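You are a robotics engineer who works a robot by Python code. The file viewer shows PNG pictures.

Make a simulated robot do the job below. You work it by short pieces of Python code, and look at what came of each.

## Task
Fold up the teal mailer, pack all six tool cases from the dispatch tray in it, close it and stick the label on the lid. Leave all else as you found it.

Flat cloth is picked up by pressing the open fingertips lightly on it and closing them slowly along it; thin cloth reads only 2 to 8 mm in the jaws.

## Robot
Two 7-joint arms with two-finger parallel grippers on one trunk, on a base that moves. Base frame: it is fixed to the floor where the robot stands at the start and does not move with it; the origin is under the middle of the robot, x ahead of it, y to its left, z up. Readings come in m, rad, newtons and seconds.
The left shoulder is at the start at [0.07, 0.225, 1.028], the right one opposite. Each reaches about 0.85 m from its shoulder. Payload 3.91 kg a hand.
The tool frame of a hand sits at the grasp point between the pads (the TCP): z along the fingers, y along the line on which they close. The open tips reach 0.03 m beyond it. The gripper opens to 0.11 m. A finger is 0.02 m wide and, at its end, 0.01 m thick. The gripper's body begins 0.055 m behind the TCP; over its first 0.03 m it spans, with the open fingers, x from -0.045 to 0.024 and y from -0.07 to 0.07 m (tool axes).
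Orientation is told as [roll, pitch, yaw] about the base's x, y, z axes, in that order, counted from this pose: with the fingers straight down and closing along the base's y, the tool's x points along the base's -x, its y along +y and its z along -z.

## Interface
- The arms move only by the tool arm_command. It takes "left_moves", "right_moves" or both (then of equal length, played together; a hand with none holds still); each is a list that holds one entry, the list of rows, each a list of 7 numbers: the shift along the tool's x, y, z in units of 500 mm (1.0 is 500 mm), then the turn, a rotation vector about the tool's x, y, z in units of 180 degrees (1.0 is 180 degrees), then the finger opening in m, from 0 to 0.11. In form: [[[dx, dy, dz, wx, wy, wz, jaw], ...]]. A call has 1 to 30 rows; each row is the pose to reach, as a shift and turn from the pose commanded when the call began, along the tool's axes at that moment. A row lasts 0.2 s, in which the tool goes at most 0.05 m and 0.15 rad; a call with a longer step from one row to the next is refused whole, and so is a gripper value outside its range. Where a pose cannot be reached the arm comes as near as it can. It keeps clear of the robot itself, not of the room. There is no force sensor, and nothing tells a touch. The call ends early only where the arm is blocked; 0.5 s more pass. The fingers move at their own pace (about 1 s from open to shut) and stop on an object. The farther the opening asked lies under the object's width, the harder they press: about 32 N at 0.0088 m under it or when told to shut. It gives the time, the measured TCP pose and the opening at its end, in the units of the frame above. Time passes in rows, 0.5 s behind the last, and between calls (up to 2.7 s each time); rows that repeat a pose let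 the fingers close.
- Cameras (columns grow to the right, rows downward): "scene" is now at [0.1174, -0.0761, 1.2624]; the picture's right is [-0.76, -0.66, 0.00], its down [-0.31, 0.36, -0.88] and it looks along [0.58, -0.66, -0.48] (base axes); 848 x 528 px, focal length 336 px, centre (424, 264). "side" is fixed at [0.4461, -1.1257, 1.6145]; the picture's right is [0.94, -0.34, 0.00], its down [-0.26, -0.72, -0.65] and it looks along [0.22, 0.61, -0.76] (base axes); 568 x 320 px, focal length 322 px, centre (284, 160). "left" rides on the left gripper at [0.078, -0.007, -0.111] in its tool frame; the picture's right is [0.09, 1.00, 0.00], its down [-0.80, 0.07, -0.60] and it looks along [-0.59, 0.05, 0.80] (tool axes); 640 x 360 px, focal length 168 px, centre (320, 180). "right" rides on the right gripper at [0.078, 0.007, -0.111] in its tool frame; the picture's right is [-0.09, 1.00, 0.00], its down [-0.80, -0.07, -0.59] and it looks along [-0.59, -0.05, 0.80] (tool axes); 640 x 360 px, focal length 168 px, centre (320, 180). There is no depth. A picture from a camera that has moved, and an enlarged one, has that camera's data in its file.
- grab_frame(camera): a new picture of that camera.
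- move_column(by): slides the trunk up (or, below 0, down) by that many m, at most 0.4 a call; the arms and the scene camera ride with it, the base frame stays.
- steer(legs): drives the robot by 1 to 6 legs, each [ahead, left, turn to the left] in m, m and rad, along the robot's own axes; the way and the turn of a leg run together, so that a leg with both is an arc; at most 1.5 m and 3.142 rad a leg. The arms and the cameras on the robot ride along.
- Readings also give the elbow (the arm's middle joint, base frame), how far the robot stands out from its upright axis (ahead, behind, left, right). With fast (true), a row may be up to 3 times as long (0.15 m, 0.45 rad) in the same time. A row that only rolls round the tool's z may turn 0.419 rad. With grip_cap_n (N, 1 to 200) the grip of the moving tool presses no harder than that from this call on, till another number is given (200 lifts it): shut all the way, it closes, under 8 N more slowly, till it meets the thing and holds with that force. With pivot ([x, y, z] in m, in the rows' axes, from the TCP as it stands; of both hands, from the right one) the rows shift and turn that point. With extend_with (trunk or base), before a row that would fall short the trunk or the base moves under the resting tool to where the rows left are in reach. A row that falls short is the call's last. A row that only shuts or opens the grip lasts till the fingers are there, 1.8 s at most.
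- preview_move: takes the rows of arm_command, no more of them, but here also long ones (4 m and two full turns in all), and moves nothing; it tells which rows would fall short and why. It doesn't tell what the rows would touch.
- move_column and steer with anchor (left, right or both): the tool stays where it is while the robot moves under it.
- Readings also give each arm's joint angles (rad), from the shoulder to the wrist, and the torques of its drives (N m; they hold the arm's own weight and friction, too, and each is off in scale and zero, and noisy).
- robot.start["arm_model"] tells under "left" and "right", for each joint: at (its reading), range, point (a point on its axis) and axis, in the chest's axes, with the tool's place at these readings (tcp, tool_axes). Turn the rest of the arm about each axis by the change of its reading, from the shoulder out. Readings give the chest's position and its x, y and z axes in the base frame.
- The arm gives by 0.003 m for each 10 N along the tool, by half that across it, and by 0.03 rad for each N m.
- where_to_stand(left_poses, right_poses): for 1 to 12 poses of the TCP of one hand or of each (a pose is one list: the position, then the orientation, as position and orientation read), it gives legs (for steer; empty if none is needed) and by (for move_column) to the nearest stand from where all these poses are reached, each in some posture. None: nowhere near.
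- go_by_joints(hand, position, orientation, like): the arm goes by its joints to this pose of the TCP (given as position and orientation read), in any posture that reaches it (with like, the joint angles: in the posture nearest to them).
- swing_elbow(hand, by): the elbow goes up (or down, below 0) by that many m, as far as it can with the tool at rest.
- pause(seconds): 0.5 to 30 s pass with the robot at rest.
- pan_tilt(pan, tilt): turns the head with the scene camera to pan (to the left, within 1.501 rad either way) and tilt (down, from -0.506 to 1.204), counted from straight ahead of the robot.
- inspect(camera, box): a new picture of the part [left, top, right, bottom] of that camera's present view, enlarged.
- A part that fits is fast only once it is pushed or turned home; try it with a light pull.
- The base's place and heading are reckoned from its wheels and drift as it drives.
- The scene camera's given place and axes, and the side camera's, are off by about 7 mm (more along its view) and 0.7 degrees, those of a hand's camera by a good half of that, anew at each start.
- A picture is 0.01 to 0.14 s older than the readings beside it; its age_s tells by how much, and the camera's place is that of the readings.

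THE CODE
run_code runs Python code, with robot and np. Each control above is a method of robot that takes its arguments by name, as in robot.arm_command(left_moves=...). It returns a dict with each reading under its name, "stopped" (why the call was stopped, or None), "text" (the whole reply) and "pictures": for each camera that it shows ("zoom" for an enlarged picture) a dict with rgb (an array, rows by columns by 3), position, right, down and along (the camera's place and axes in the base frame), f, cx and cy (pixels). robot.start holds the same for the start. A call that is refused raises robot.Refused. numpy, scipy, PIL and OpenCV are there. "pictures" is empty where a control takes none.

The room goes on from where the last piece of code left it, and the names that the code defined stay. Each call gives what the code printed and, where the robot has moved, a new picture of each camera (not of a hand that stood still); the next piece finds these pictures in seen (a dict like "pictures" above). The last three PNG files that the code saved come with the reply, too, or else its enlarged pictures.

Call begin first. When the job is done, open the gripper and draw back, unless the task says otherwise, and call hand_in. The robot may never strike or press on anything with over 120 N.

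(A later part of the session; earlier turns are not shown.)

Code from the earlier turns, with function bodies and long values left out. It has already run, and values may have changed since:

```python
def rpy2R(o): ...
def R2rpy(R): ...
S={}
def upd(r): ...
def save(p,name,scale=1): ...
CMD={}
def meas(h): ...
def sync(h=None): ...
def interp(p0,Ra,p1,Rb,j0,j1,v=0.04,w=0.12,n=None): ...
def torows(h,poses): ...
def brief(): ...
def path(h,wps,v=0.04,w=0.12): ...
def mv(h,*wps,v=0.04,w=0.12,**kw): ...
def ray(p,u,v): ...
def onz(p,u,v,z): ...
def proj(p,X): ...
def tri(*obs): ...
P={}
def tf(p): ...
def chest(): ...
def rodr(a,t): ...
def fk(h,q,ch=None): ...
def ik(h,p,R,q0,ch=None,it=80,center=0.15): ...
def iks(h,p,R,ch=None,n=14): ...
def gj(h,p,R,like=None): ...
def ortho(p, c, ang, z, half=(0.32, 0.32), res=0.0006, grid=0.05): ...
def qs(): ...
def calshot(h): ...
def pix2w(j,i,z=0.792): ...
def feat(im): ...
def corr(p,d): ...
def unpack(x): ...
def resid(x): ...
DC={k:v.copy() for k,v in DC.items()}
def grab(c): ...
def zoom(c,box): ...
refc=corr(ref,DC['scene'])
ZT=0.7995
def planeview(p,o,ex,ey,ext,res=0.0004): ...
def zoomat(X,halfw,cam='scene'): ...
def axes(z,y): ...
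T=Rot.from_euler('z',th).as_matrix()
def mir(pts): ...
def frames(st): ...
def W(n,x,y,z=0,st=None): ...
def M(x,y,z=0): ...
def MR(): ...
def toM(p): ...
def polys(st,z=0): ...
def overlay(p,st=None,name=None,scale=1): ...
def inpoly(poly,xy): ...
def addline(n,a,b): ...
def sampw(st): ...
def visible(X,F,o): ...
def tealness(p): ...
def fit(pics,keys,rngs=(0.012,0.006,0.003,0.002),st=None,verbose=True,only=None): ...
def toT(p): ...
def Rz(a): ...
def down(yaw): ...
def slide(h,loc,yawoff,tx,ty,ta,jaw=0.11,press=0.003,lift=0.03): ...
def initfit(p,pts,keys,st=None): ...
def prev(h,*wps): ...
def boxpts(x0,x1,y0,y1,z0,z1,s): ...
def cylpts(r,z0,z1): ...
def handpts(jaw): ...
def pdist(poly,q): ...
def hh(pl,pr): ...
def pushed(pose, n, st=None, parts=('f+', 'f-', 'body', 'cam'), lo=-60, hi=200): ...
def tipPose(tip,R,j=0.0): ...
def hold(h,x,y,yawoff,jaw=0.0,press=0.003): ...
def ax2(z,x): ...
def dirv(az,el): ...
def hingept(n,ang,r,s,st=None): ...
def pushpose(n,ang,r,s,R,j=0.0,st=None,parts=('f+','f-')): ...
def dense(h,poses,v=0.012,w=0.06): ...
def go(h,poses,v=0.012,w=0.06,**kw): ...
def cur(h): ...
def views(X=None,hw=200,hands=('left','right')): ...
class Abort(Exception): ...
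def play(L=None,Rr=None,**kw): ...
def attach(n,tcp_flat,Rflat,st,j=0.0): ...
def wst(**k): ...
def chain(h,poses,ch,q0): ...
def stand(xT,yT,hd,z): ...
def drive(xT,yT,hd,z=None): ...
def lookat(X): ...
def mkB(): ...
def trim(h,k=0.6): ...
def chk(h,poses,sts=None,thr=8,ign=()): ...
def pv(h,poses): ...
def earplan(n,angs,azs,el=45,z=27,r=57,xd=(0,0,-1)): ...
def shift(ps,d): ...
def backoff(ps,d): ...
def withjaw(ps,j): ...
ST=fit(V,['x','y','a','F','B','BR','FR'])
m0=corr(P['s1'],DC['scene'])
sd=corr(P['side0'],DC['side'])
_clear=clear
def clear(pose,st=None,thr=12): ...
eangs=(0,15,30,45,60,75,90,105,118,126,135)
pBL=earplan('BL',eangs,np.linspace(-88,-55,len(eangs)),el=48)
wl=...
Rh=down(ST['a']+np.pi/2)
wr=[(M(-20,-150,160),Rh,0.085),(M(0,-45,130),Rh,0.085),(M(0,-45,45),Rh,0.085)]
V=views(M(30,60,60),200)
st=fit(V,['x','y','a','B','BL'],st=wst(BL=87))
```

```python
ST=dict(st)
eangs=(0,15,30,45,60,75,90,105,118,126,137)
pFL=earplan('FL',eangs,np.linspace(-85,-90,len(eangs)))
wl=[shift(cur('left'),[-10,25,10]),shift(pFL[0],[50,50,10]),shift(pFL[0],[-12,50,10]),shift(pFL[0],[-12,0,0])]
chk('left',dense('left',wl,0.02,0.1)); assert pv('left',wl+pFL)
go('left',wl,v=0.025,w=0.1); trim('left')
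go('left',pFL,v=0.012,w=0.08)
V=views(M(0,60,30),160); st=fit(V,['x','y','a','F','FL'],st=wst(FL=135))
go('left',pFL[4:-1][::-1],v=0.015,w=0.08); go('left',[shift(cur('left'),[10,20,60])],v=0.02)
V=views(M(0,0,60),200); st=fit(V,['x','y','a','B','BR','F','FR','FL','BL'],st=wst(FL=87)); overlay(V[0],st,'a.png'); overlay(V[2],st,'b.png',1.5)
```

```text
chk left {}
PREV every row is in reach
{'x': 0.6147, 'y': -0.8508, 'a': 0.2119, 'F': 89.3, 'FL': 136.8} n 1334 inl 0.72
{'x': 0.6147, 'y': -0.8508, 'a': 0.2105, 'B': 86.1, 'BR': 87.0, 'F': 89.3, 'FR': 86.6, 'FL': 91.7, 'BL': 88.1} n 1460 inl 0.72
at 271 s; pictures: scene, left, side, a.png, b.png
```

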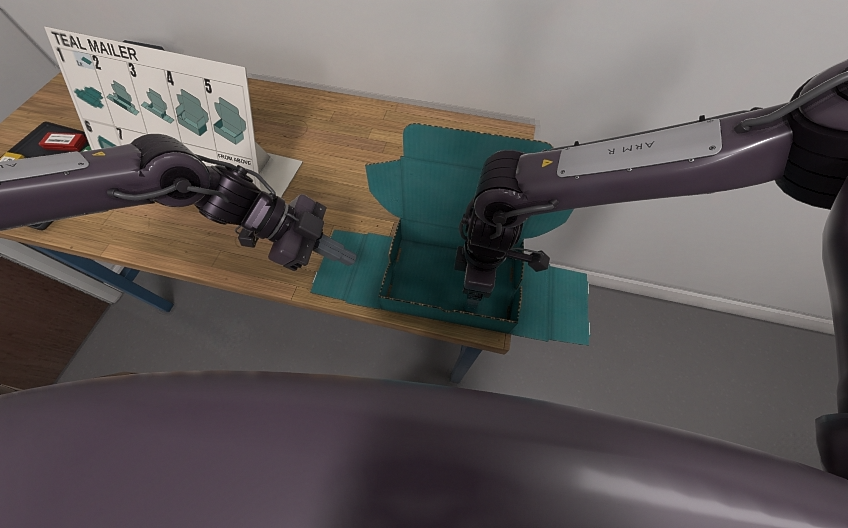

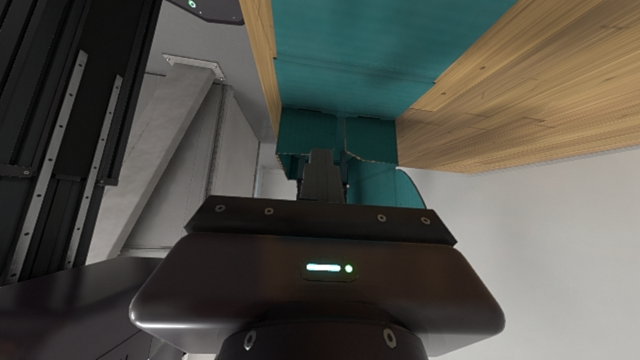

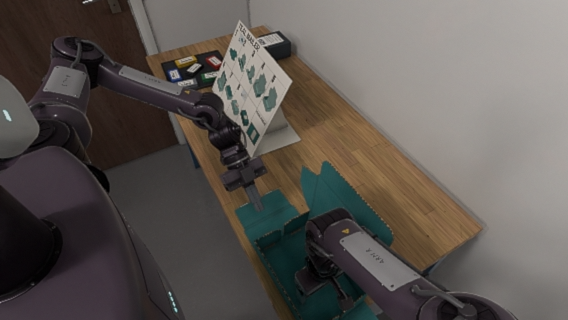

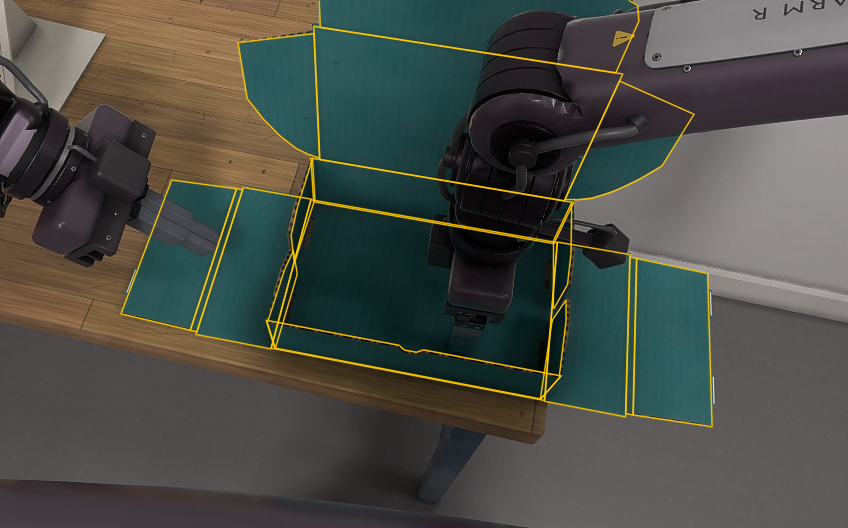

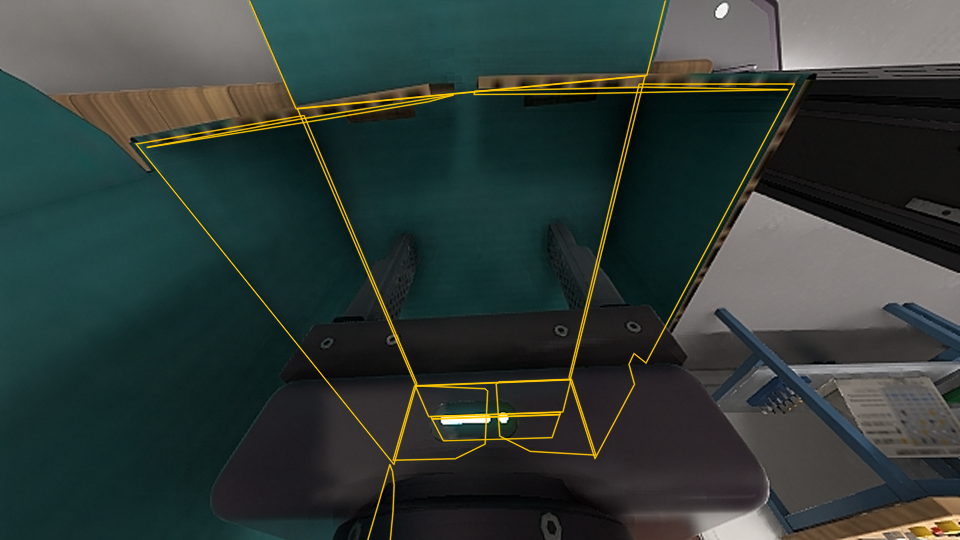

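```python
ST=dict(st); ST.update(BR=85.,FR=85.,FL=89.,BL=87.,F=88.5)
mv('right',(CMD['right'][0]+[0,0,0.02],),v=0.01)
Rs=MR()@axes([0,1,0],[0,0,1])
wr=[(M(0,-45,135),Rh,0.0),(M(-40,-180,140),Rh,0.0),tipPose(M(-40,-280,80),MR()@ax2(dirv(90,35),[-1,0,-0.6])),tipPose(M(-20,-300,20),Rs),tipPose(M(-10,-300,-25),Rs),tipPose(M(-10,-215,-25),Rs)]
Rl=down(ST['a']-np.pi/2)
wl=[(M(-10,150,150),Rl,0.085),(M(0,55,130),Rl,0.085),(M(0,55,45),Rl,0.085)]
a1=(0,10,20,30,45,60,75,85,91); r1=(85,80,72,66,58,54,50,48,46)
p1=[pushpose('R',a,min(r,70),10,Rs) if r<=70 else tipPose(hingept('R',a-9,r,10),Rs) for a,r in zip(a1,r1)]
for a,ps in zip(a1,p1): print(a,toM(ps[0]+0.03*ps[1][:,2]),clear(ps,wst(R=a)))
def rollpose(n,tau,d=40,x=-10,th_=90,extra=0.0,st=None):
    s=dict(st or ST); s[n]=th_; s[n+'s']=s[n+'i']=tau/2; sg=1 if n=='L' else -1
    A=W(n,x,sg*(197-d),-2.5,s); B=W(n+'i',x,sg*(203.5+d),-2.5,s)
    y=(B-A)/np.linalg.norm(B-A); xx=-MR()[:,0]; z=np.cross(xx,y)
    if z@(MR()@np.array([0,-sg,-1.]))<0: z=-z
    R=ax2(z,xx)
    return tipPose((A+B)/2,R,float(np.linalg.norm(B-A)+extra)),s
taus=(0,20,40,60,80,100,120,135,150,160,170,180)
p2=[rollpose('R',t) for t in taus]
for t,(ps,s) in zip(taus,p2): print(t,toM(ps[0]+0.03*ps[1][:,2]),round(ps[2]*1000,1),clear(ps,s,6),hh(wl[-1],ps))
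chk('left',dense('left',wl,0.02,0.1)); chk('right',dense('right',wr,0.02,0.1)); pv('left',wl); pv('right',wr+p1+[p for p,s in p2])
```

```text
0 [ -10.  -209.5  -14.5] {'f+:Rs': 6.3, 'f+:Ri': 0.0, 'f-:Ri': 12.0}
10 [ -10.  -205.5    0.2] {'f+:R': 9.4, 'f+:Rs': 3.1, 'f+:Ri': 1.4, 'f-:Rs': 11.3, 'f-:Ri': 11.2}
20 [ -10.  -196.2   12.5] {'f+:R': 3.1, 'f+:Rs': 0.6, 'f+:Ri': 1.9, 'f-:R': 10.0, 'f-:Rs': 10.0, 'f-:Ri': 11.7}
30 [ -10.  -186.9   22.9] {'f+:R': 0.0, 'f+:Rs': 1.1, 'f+:Ri': 3.8, 'f-:R': 8.6, 'f-:Rs': 10.6}
45 [ -10.  -172.    33.5] {'f+:R': 0.0, 'f+:Rs': 5.0, 'f+:Ri': 9.6, 'f-:R': 7.1}
60 [ -10.  -157.8   42.1] {'f+:R': 0.0, 'f+:Rs': 8.0, 'f-:R': 5.0}
75 [ -10.  -142.1   46. ] {'f+:FR': 11.6, 'f+:R': 0.0, 'f+:Rs': 11.6, 'f-:FR': 11.6, 'f-:R': 2.5}
85 [ -10.  -131.8   46.4] {'f+:FR': 1.4, 'f+:BR': 7.8, 'f+:R': 0.0, 'f-:FR': 1.4, 'f-:BR': 7.2, 'f-:R': 0.8}
91 [ -10.  -126.1   44.8] {'f+:FR': 0.0, 'f+:BR': 7.4, 'f+:R': 0.1, 'f-:FR': 0.0, 'f-:BR': 6.8, 'f-:R': 0.0}
0 [ -10.  -126.8   73.6] 86.5 {'f+:Ri': 0.0, 'f-:FR': 0.0, 'f-:BR': 5.9, 'f-:R': 0.0} 136
20 [ -10.  -119.4   72.5] 85.7 {'f+:Ri': 0.0, 'f-:FR': 0.0, 'f-:BR': 5.8, 'f-:R': 0.0} 119
40 [ -10.  -112.7   69.1] 82.6 {'f+:Ri': 0.0, 'f-:FR': 0.0, 'f-:BR': 6.0, 'f-:R': 0.0} 104
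60 [ -10.  -107.5   63.7] 77.1 {'f+:Ri': 0.2, 'f-:FR': 0.0, 'f-:R': 0.2} 92
80 [ -10.  -104.5   56.9] 69.5 {'f+:Ri': 0.2, 'f-:FR': 0.0, 'f-:R': 0.2} 85
100 [ -10.  -103.9   49.6] 59.9 {'f+:Ri': 0.0, 'f-:FR': 0.0, 'f-:R': 0.0} 87
120 [ -10.  -105.7   42.5] 48.8 {'f+:Ri': 0.0, 'f-:FR': 0.0, 'f-:R': 0.0} 96
135 [ -10.  -108.5   37.9] 39.5 {'f+:Ri': 0.2, 'f-:FR': 0.0, 'f-:R': 0.2} 96
150 [ -10.  -112.4   34.1] 29.7 {'f+:Ri': 0.1, 'f-:FR': 0.0, 'f-:R': 0.1} 88
160 [ -10.  -115.5   32.3] 23.0 {'f+:Ri': 0.0, 'f-:FR': 0.0, 'f-:R': 0.0} 83
170 [ -10.  -118.8   31. ] 16.1 {'f+:Rs': 4.8, 'f+:Ri': 0.0, 'f-:FR': 0.0, 'f-:R': 0.0, 'f-:Rs': 4.7} 79
180 [ -10.  -122.3   30.3] 9.1 {'f+:Rs': 1.7, 'f+:Ri': 0.4, 'f-:FR': 0.0, 'f-:R': 0.5, 'f-:Rs': 1.8} 75
chk left {}
chk right {}
PREV every row is in reach
PREV every row is in reach
at 272 s; pictures: scene, right, side
```

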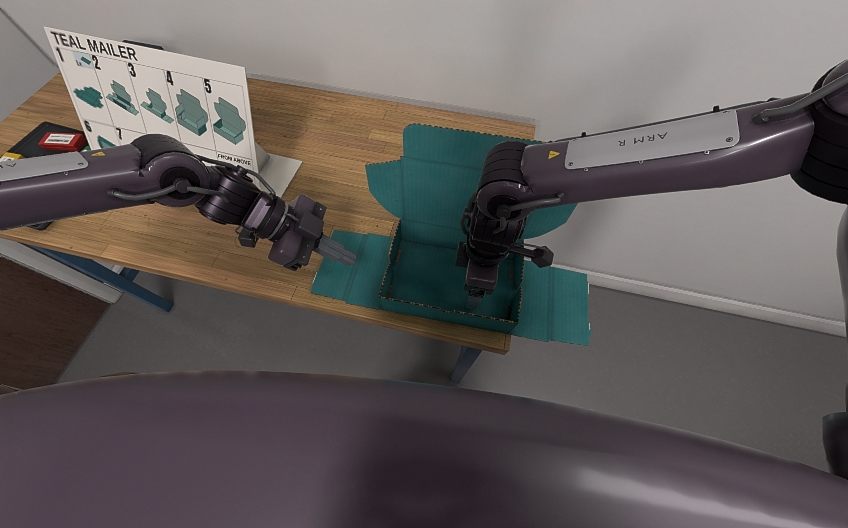

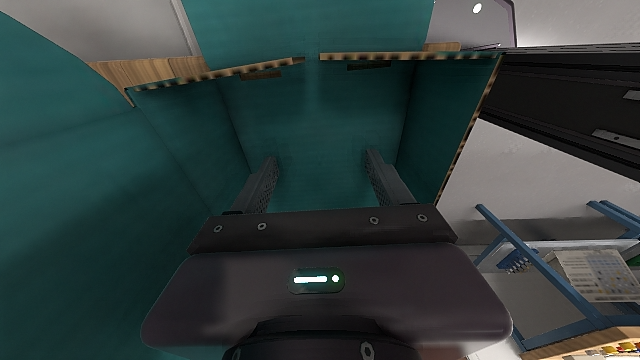

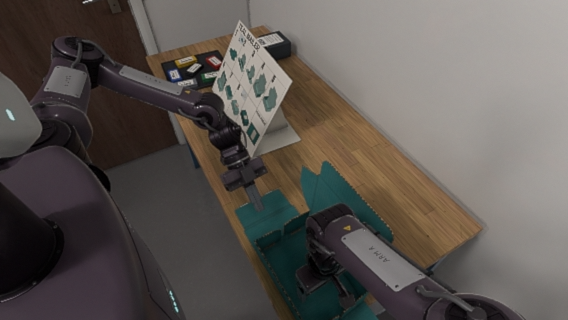

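```python
go('right',wr[:1],v=0.03); go('right',wr[1:-1],v=0.035,w=0.12); trim('right')
go('left',wl,v=0.03,w=0.12); trim('left'); go('left',[(M(0,55,26),Rl,0.085)],v=0.008)
go('right',wr[-1:],v=0.02); trim('right')
p1[-1]=pushpose('R',88,46,10,Rs)
go('right',p1,v=0.01); brief()
V=views(M(0,-80,60),200); st=fit(V,['x','y','a','B','F','R','Ri'],st=wst(R=88,BR=89,FR=89)); overlay(V[0],st,'a.png')
```

```text
left [ 0.604 -0.797  0.833] [ 0.     0.002 -1.362] jaw 0.0852 err [1.  0.2 5.1]
right [ 0.638 -1.008  0.848] [1.575 0.    0.213] jaw 0.0 err [-0.2 -0.1  0.9]
{'x': 0.6149, 'y': -0.8511, 'a': 0.21, 'B': 86.7, 'F': 87.1, 'R': 94.4, 'Ri': -9.4} n 1304 inl 0.84
at 290 s; pictures: scene, right, left, side, a.png
```

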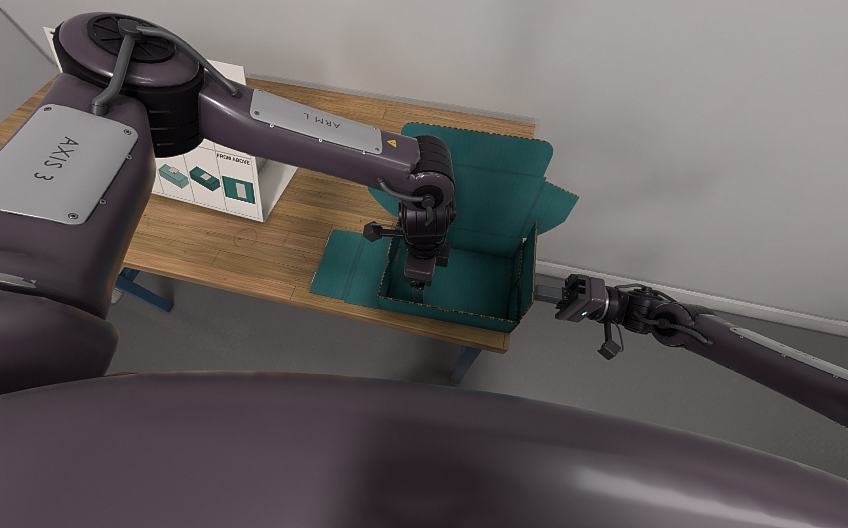

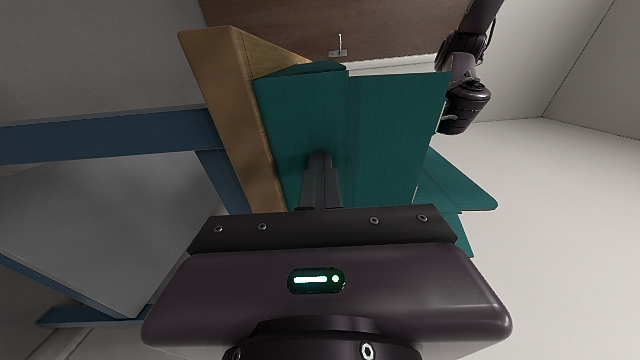

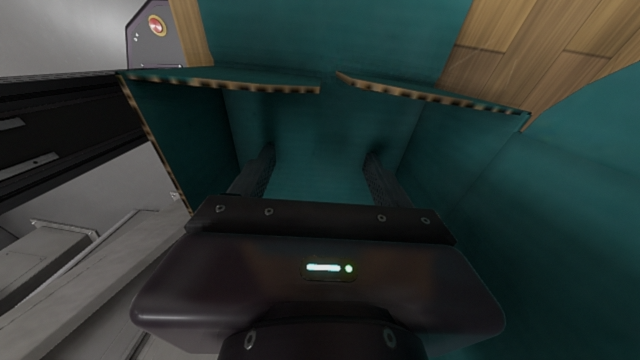

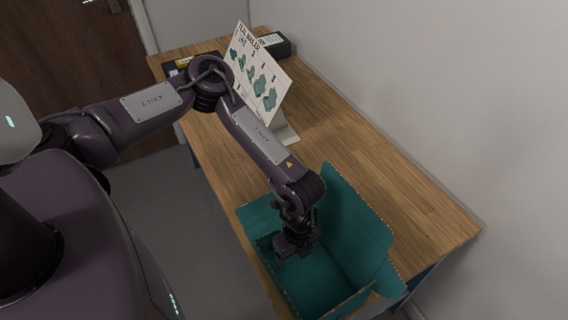

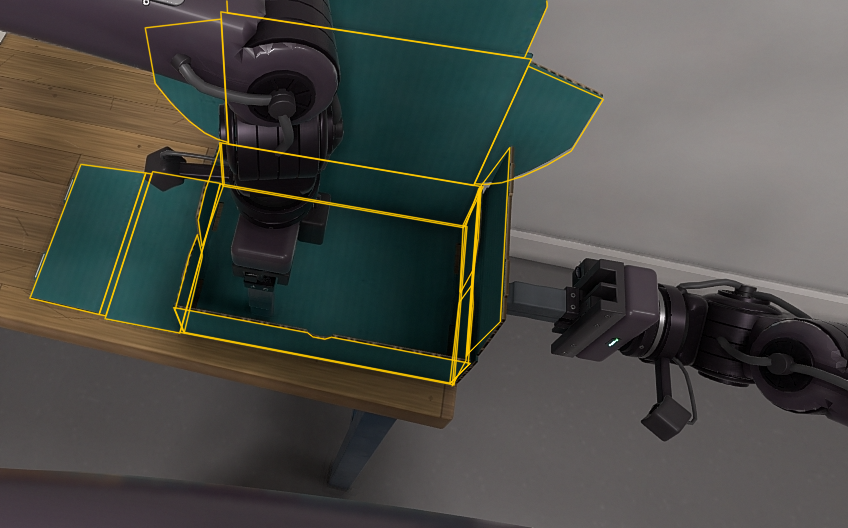

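```python
ST.update(x=st['x'],y=st['y'],a=st['a'],BR=90.,FR=90.,B=86.7,F=87.5)
p2=[rollpose('R',t,th_=89) for t in taus]
go('right',[tipPose(M(-10,-165,46),Rs),tipPose(M(-10,-215,50),Rs)],v=0.02); go('right',[tipPose(M(-10,-220,65),Rs,0.07)],v=0.02); trim('right'); robot.pause(seconds=0.5)
save(grab('right'),'b.png')
go('right',[tipPose(M(-10,-128,65),Rs,0.07)],v=0.012)
for ps,s in p2[1:6]: go('right',[ps],v=0.012,w=0.07)
brief()
V=views(M(0,-80,60),160); overlay(V[0],p2[5][1],'a.png')
```

```text
left [ 0.604 -0.797  0.833] [ 0.     0.002 -1.362] jaw 0.0852 err [1.1 0.2 5.1]
right [ 0.631 -0.977  0.876] [ 0.719 -0.001  0.212] jaw 0.0604 err [-0.2 -2.3  1.9]
at 300 s; pictures: scene, right, side, b.png, a.png
```

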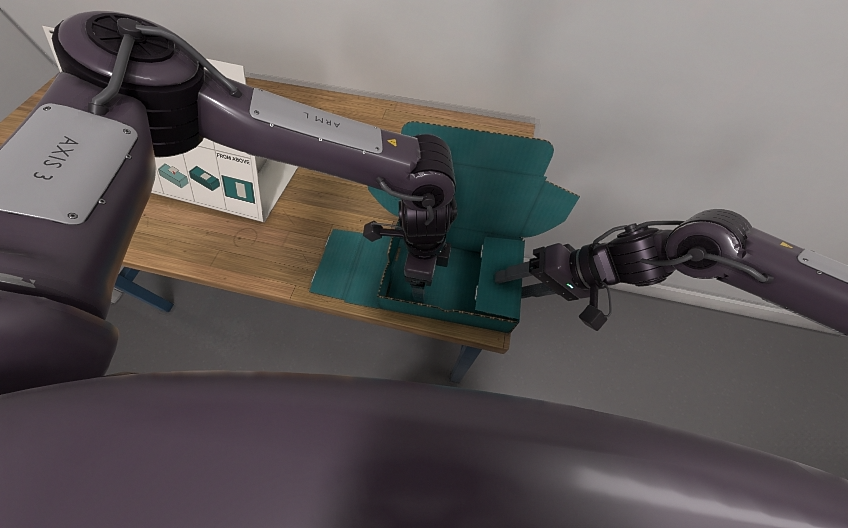

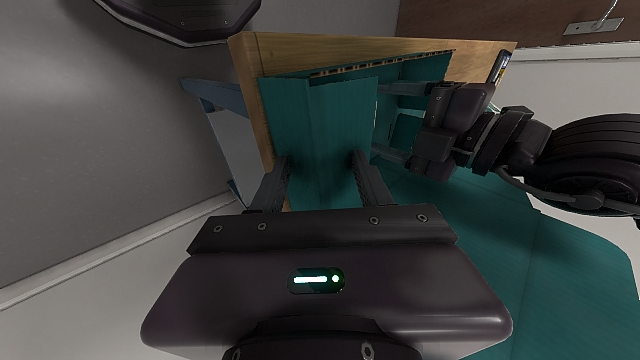

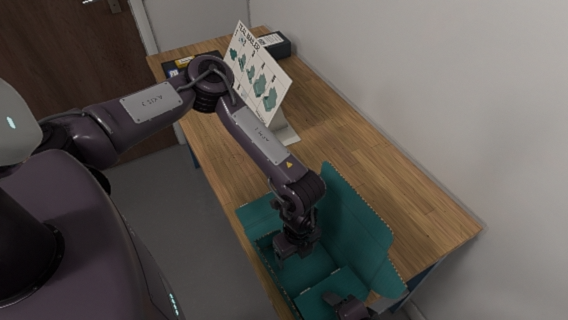

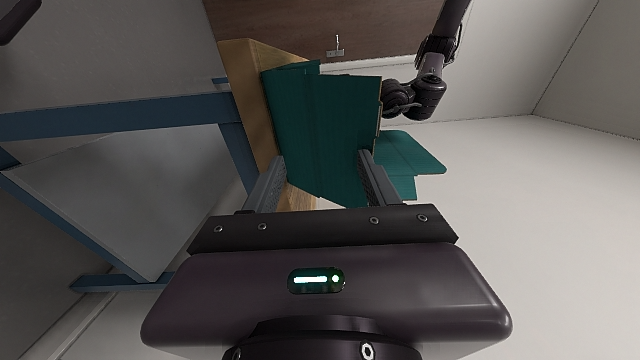

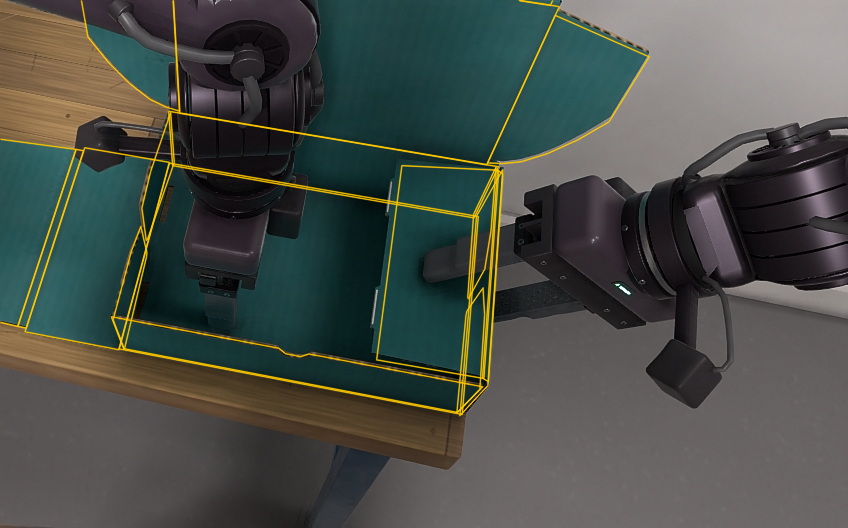

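```python
trim('right',0.5)
for ps,s in p2[6:10]: go('right',[ps],v=0.012,w=0.07); print(S['right_grip_width'],round(ps[2],4))
brief()
V=views(M(0,-100,40),110); save(V[0],'a.png'); save(zoom('right',[200,20,440,220]),'b.png')
```

```text
0.0487 0.0488
0.04 0.0395
0.0308 0.0297
0.022 0.023
left [ 0.604 -0.797  0.833] [ 0.     0.    -1.362] jaw 0.0852 err [1.1 0.1 5.1]
right [ 0.63  -0.972  0.866] [ 0.189 -0.005  0.205] jaw 0.022 err [-0.4  0.3  1.9]
at 304 s; pictures: scene, right, side, a.png, b.png
```

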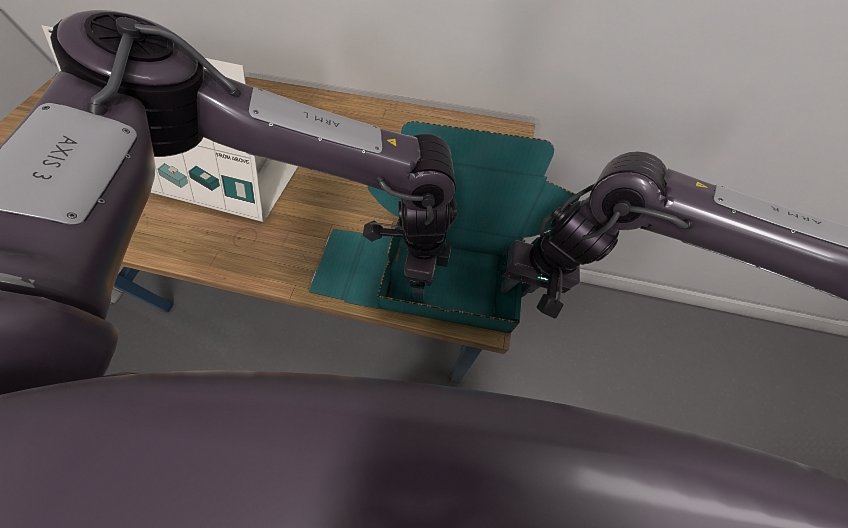

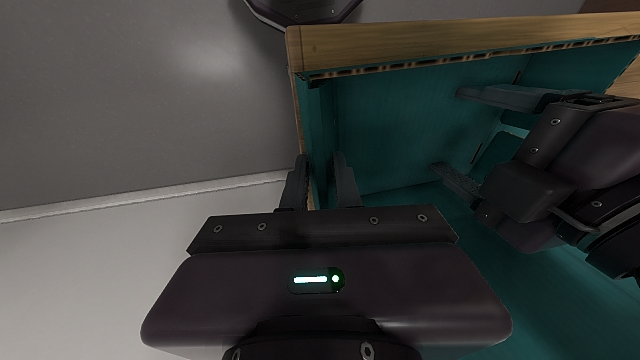

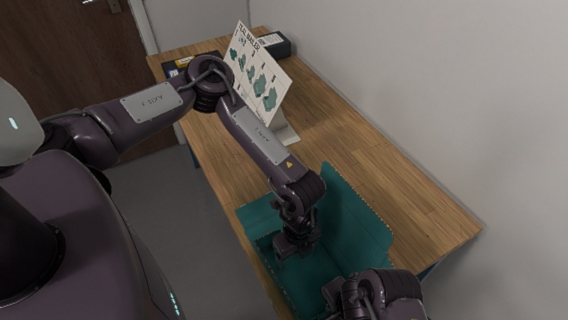

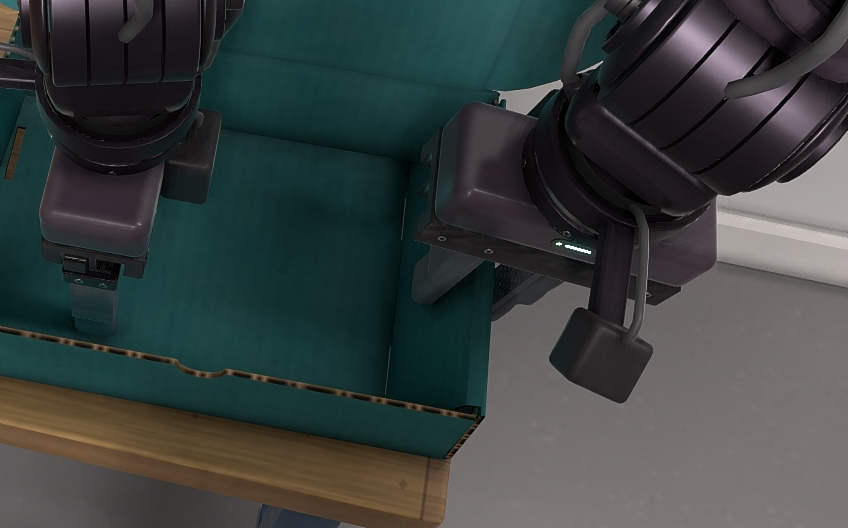

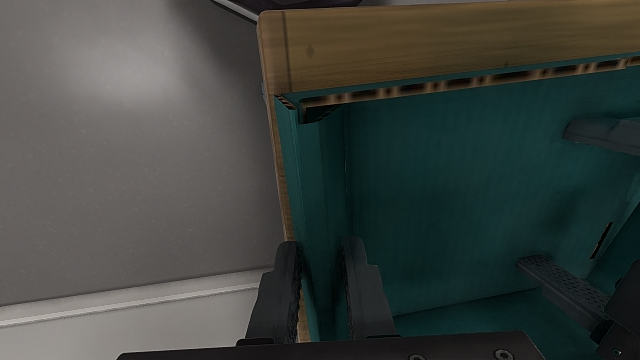

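```python
p2=[rollpose('R',t,th_=90) for t in taus]
for ps,s in p2[10:]: go('right',[ps],v=0.012,w=0.07); print(S['right_grip_width'],round(ps[2],4))
mv('right',(None,None,0.003)); brief()
save(zoomat(M(0,-100,40),110),'a.png')
mv('right',(None,None,0.02)); mv('right',(None,None,0.04)); brief()
save(zoomat(M(0,-100,40),110),'b.png'); save(zoom('right',[200,20,440,220]),'c.png')
```

```text
0.0209 0.0161
0.0203 0.0091
left [ 0.604 -0.797  0.833] [ 0.    -0.001 -1.362] jaw 0.0852 err [1.1 0.2 5.1]
right [ 0.63  -0.969  0.867] [ 0.022 -0.005  0.211] jaw 0.0202 err [-1.   4.1  4.7]
left [ 0.604 -0.797  0.833] [ 0.     0.    -1.362] jaw 0.0852 err [1.1 0.1 5.1]
right [ 0.63  -0.971  0.864] [ 0.004 -0.001  0.21 ] jaw 0.0404 err [-0.2  1.8  1.4]
at 307 s; pictures: scene, right, side, a.png, b.png, c.png
```

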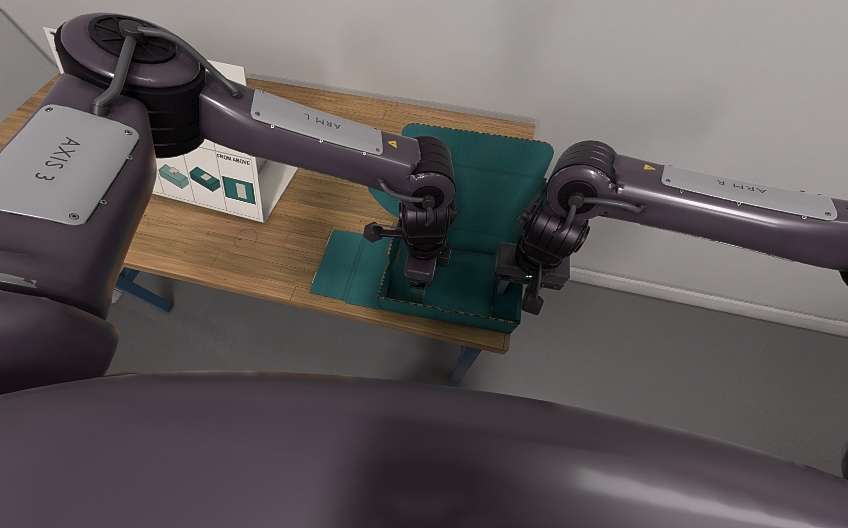

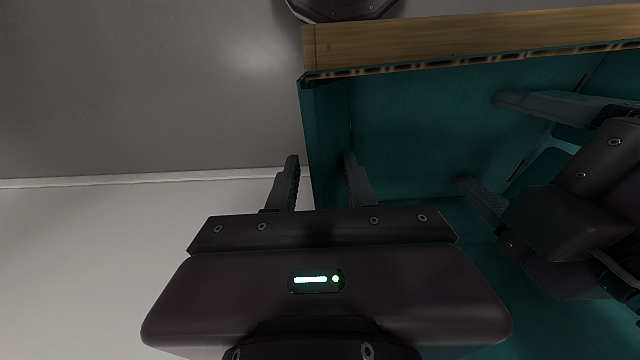

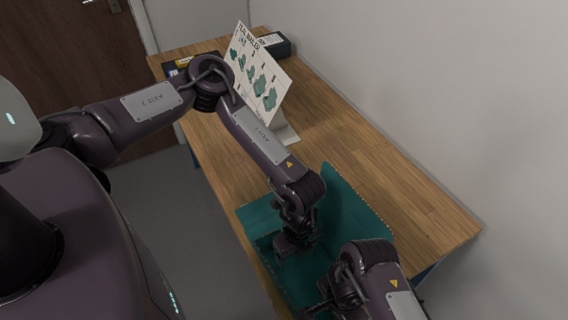

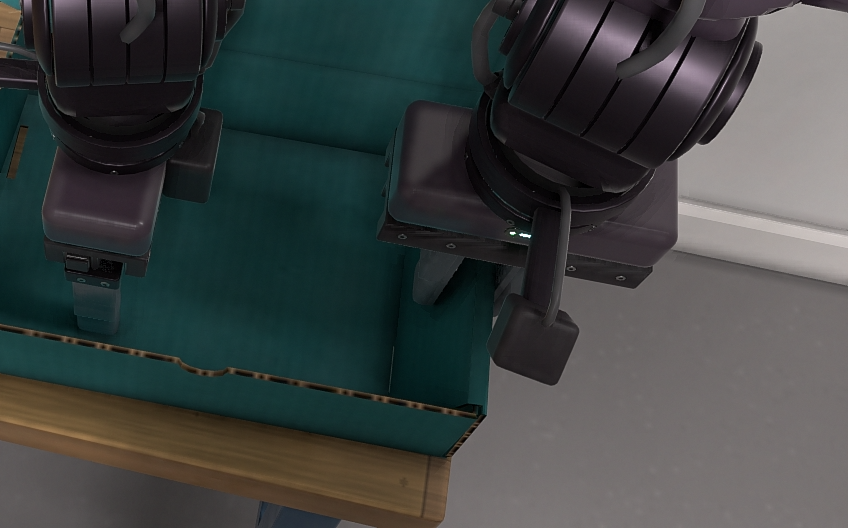

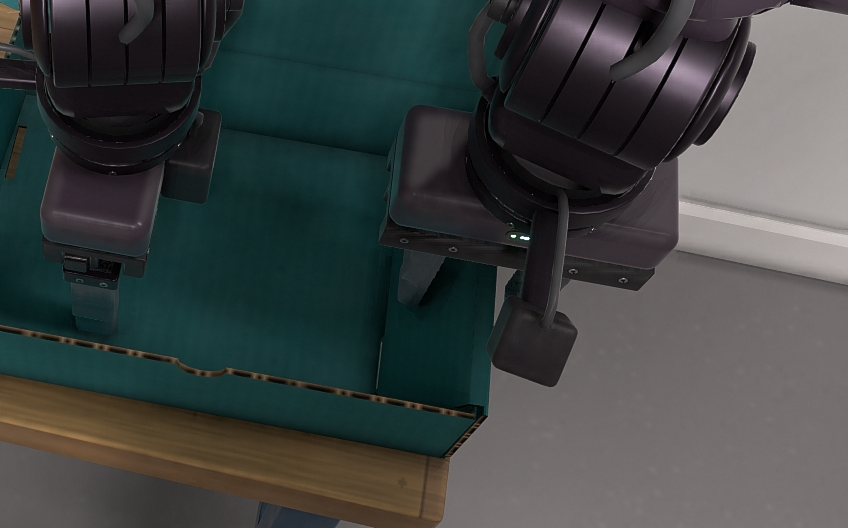

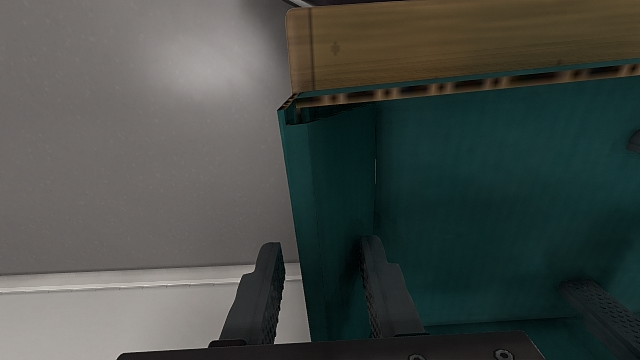

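```python
z=zoomat(M(-75,-120,50),45); save(z,'a.png')
z2=zoom('right',[280,40,380,110]); save(z2,'b.png')
z3=zoomat(M(-40,-100,5),45); save(z3,'c.png')
```

```text
at 307 s; pictures: a.png, b.png, c.png
```

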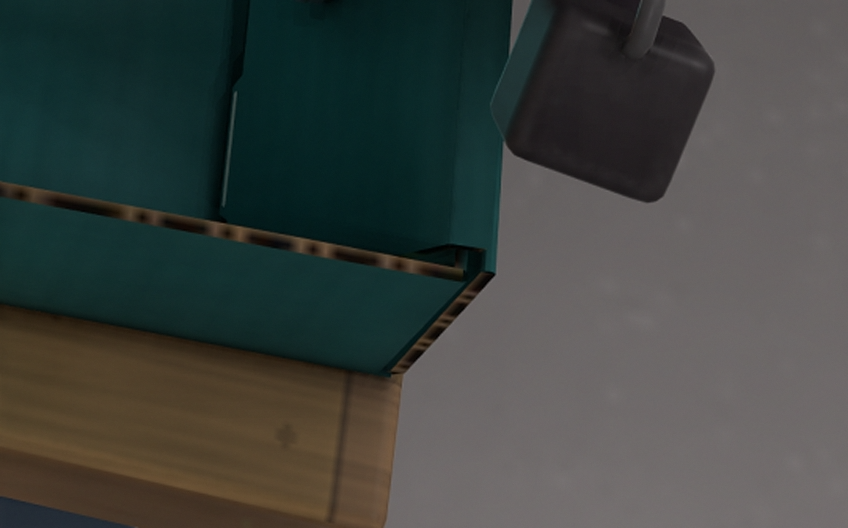

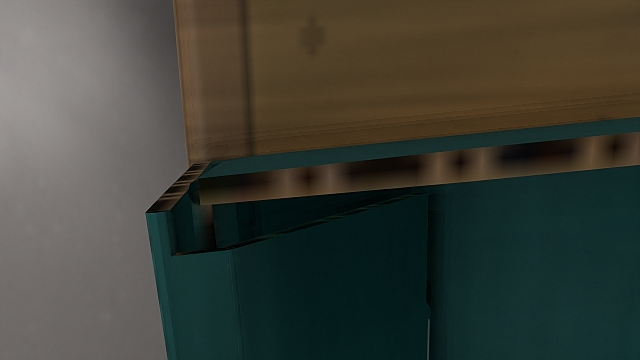

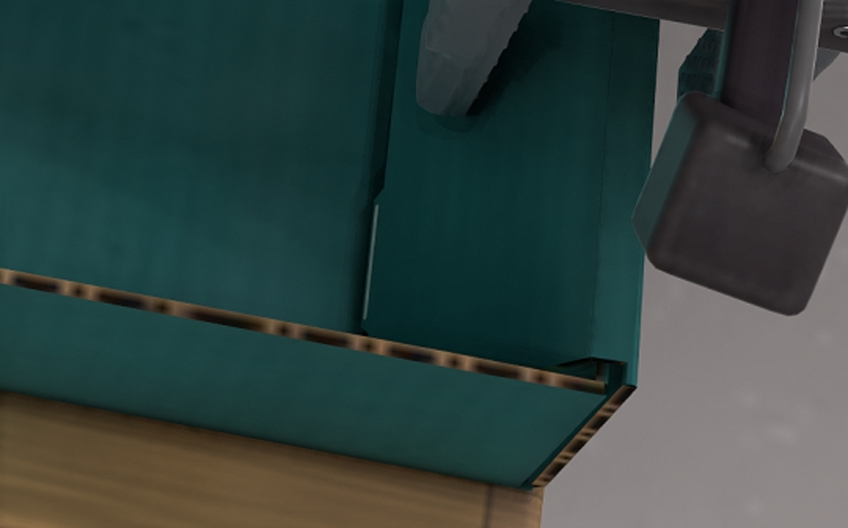

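```python
def onplane(p,u,v,axis,val):
    o,d=ray(p,u,v); R,t=frames(ST)['base']; ol=R.T@(o-t)*1000; dl=R.T@d; return np.round(ol+dl*(val-ol[axis])/dl[axis],1)
for n,(u,v,x) in dict(out_top_o=(147,212,-82),out_top_i=(167,210,-82),out_bot=(190,164,-82),strip0=(172,255,-79),strip1=(233,248,-79),inner_mid=(330,219,-77.5),inner_bot=(428,192,-76)).items(): print(n,onplane(z2,u,v,0,x))
print(tri((z2,233,248),(z,451,245)),toM(tri((z2,233,248),(z,451,245))[0]))
print('outer top',toM(tri((z2,147,212),(z,495,273))[0]),tri((z2,147,212),(z,495,273))[1])
print('strip0',toM(tri((z2,172,255),(z,485,249))[0]),tri((z2,172,255),(z,485,249))[1])
print('tab start',toM(tri((z2,430,303),(z,226,222))[0]),tri((z2,430,303),(z,226,222))[1])
print('front wall top corner',toM(tri((z2,198,205),(z,463,268))[0]))
def bright(p,g=2.2):
    q=dict(p); q['rgb']=(255*(np.asarray(p['rgb'])/255.*g).clip(0,1)**0.8).astype(np.uint8); return q
save(bright(z2,3),'b.png',1.5); save(bright(z,2.5),'a.png')
```

```text
out_top_o [ -82.  -129.8   66.4]
out_top_i [ -82.  -127.6   66.3]
out_bot [ -82.  -129.7    1.3]
strip0 [ -79.  -126.7   76.1]
strip1 [ -79.  -120.5   75.3]
inner_mid [ -77.5 -109.1   48.1]
inner_bot [-76.  -91.7  15.2]
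(array([ 0.564, -0.985,  0.872]), [array([4.6, 3.3]), array([2.3, 2.3])]) [ -77.9 -120.3   70. ]
outer top [ -82.2 -128.4   71.8] [array([8. , 2.8]), array([4.2, 2.3])]
strip0 [ -77.9 -126.5   71. ] [array([7.7, 3.6]), array([4. , 2.8])]
tab start [-57.6 -89.2   4.9] [array([0.3, 0.5]), array([0.1, 0.3])]
front wall top corner [ -82.1 -123.1   70.4]
at 307 s; pictures: b.png, a.png
```

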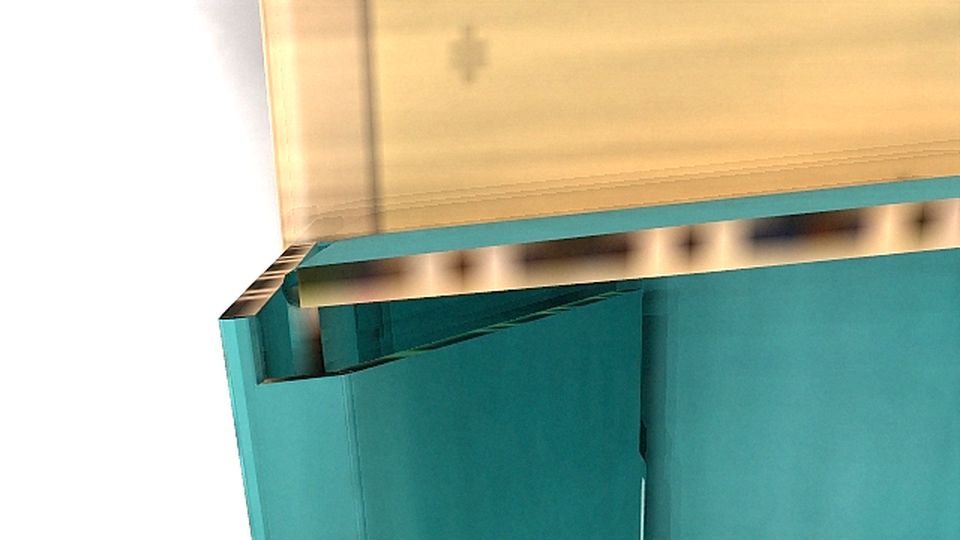

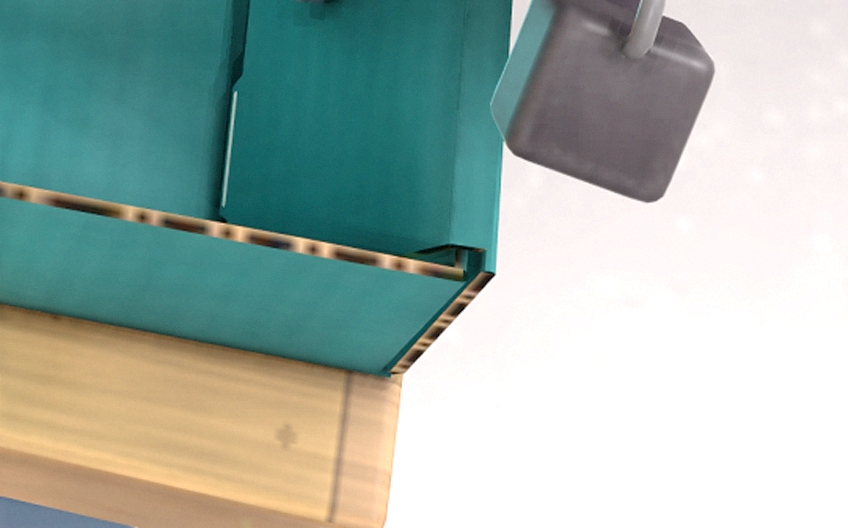

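```python
trim('right',0.7)
Rv=MR()@ax2([0,0,-1],[-1,0,0])
def sq(j,z=7,x=-5,yo=-128.0,beta=0,sg=-1):
    R=MR()@ax2([0,-sg*np.sin(np.radians(beta)),-np.cos(np.radians(beta))],[-1,0,0])
    yv=MR()@np.array([0,-sg*np.cos(np.radians(beta)),np.sin(np.radians(beta))])
    return tipPose(M(x,yo,z)+yv*j/2000,R,j/1000)
go('right',[sq(38,z=30)],v=0.006); go('right',[sq(36,z=7)],v=0.006); brief()
for j in (31,27,23,19,15,11):
    go('right',[sq(j)]); mv('right',(None,)); w=S['right_grip_width']*1000; print(j,w,np.round((meas('right')[0]-CMD['right'][0])@MR()*1000,1))
    if w-j>4.5: break
save(bright(zoomat(M(0,-100,40),90),1.6),'a.png'); save(bright(zoom('right',[220,30,420,200]),2),'b.png')
```

```text
left [ 0.604 -0.797  0.833] [ 0.    -0.001 -1.362] jaw 0.0852 err [1.1 0.1 5.1]
right [ 0.631 -0.961  0.839] [-0.002  0.003  0.211] jaw 0.0365 err [-1.4 -0.8 -0.5]
31 30.8 [-0.1 -1.4 -1. ]
27 28.400000000000002 [-1.1  1.8 -2.3]
23 25.5 [-1.1  0.1 -0.7]
19 21.8 [-0.8  0.2  0.4]
15 18.5 [-1.9  1.7 -0.4]
11 14.6 [-0.6  1.  -0.2]
at 319 s; pictures: scene, right, side, a.png, b.png
```

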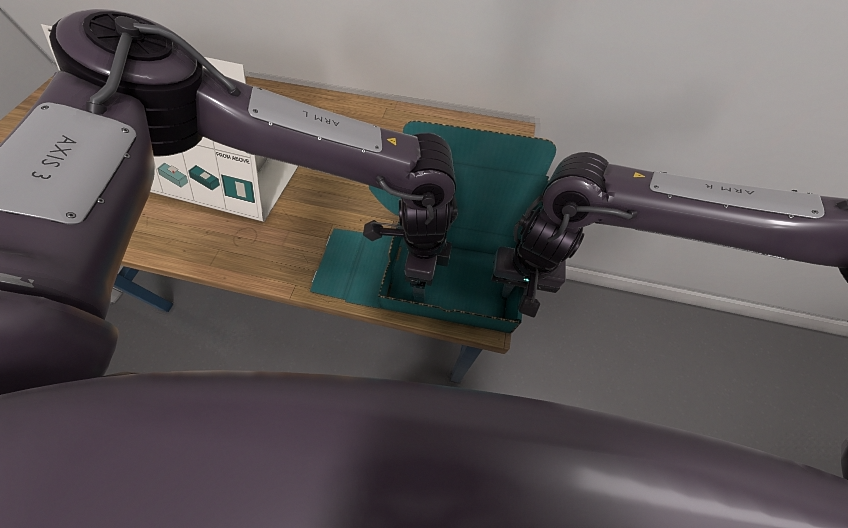

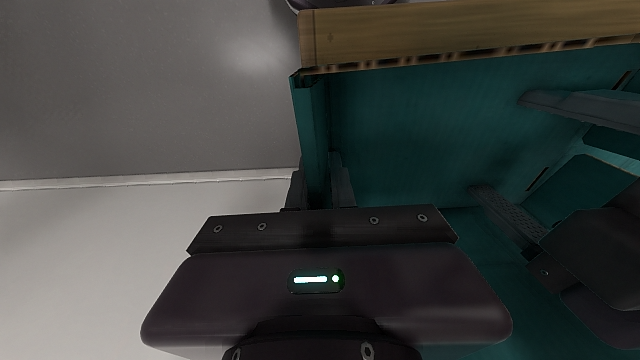

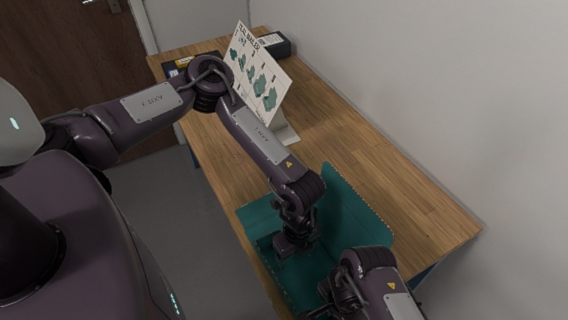

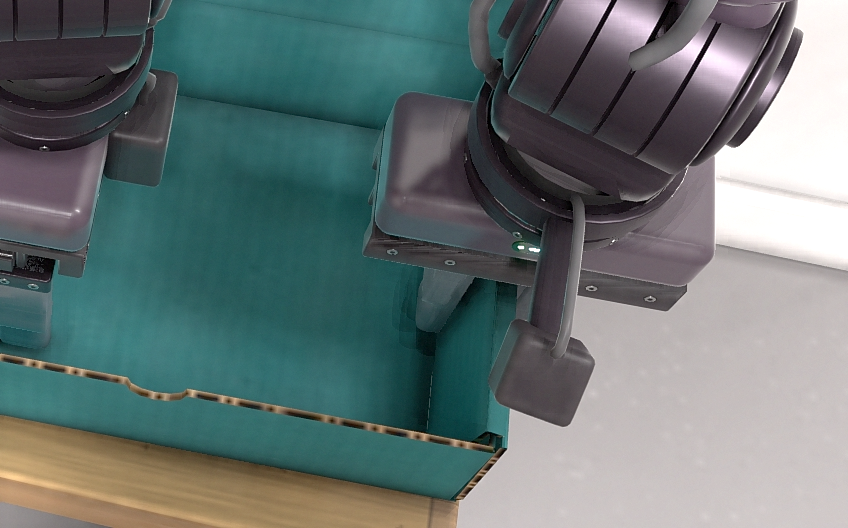

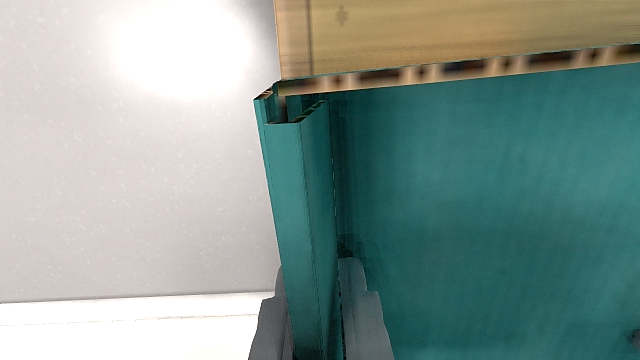

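```python
ps=sq(11)
for j in (7,3.5,0):
    go('right',[withjaw(ps,j/1000)]); mv('right',(None,)); w=S['right_grip_width']*1000; print(j,w,np.round((meas('right')[0]-CMD['right'][0])@MR()*1000,1))
save(bright(zoom('right',[220,30,420,200]),2),'a.png')
mv('right',(None,None,0.02)); mv('right',(None,None,0.04)); robot.pause(seconds=1)
save(bright(zoomat(M(0,-100,40),90),1.6),'b.png'); save(bright(zoom('right',[220,30,420,200]),2),'c.png')
```

```text
7 9.1 [-0.5 -2.5  1.7]
3.5 9.1 [-0.5 -2.5  1.7]
0 9.1 [-0.5 -2.5  1.7]
at 324 s; pictures: scene, right, side, a.png, b.png, c.png
```

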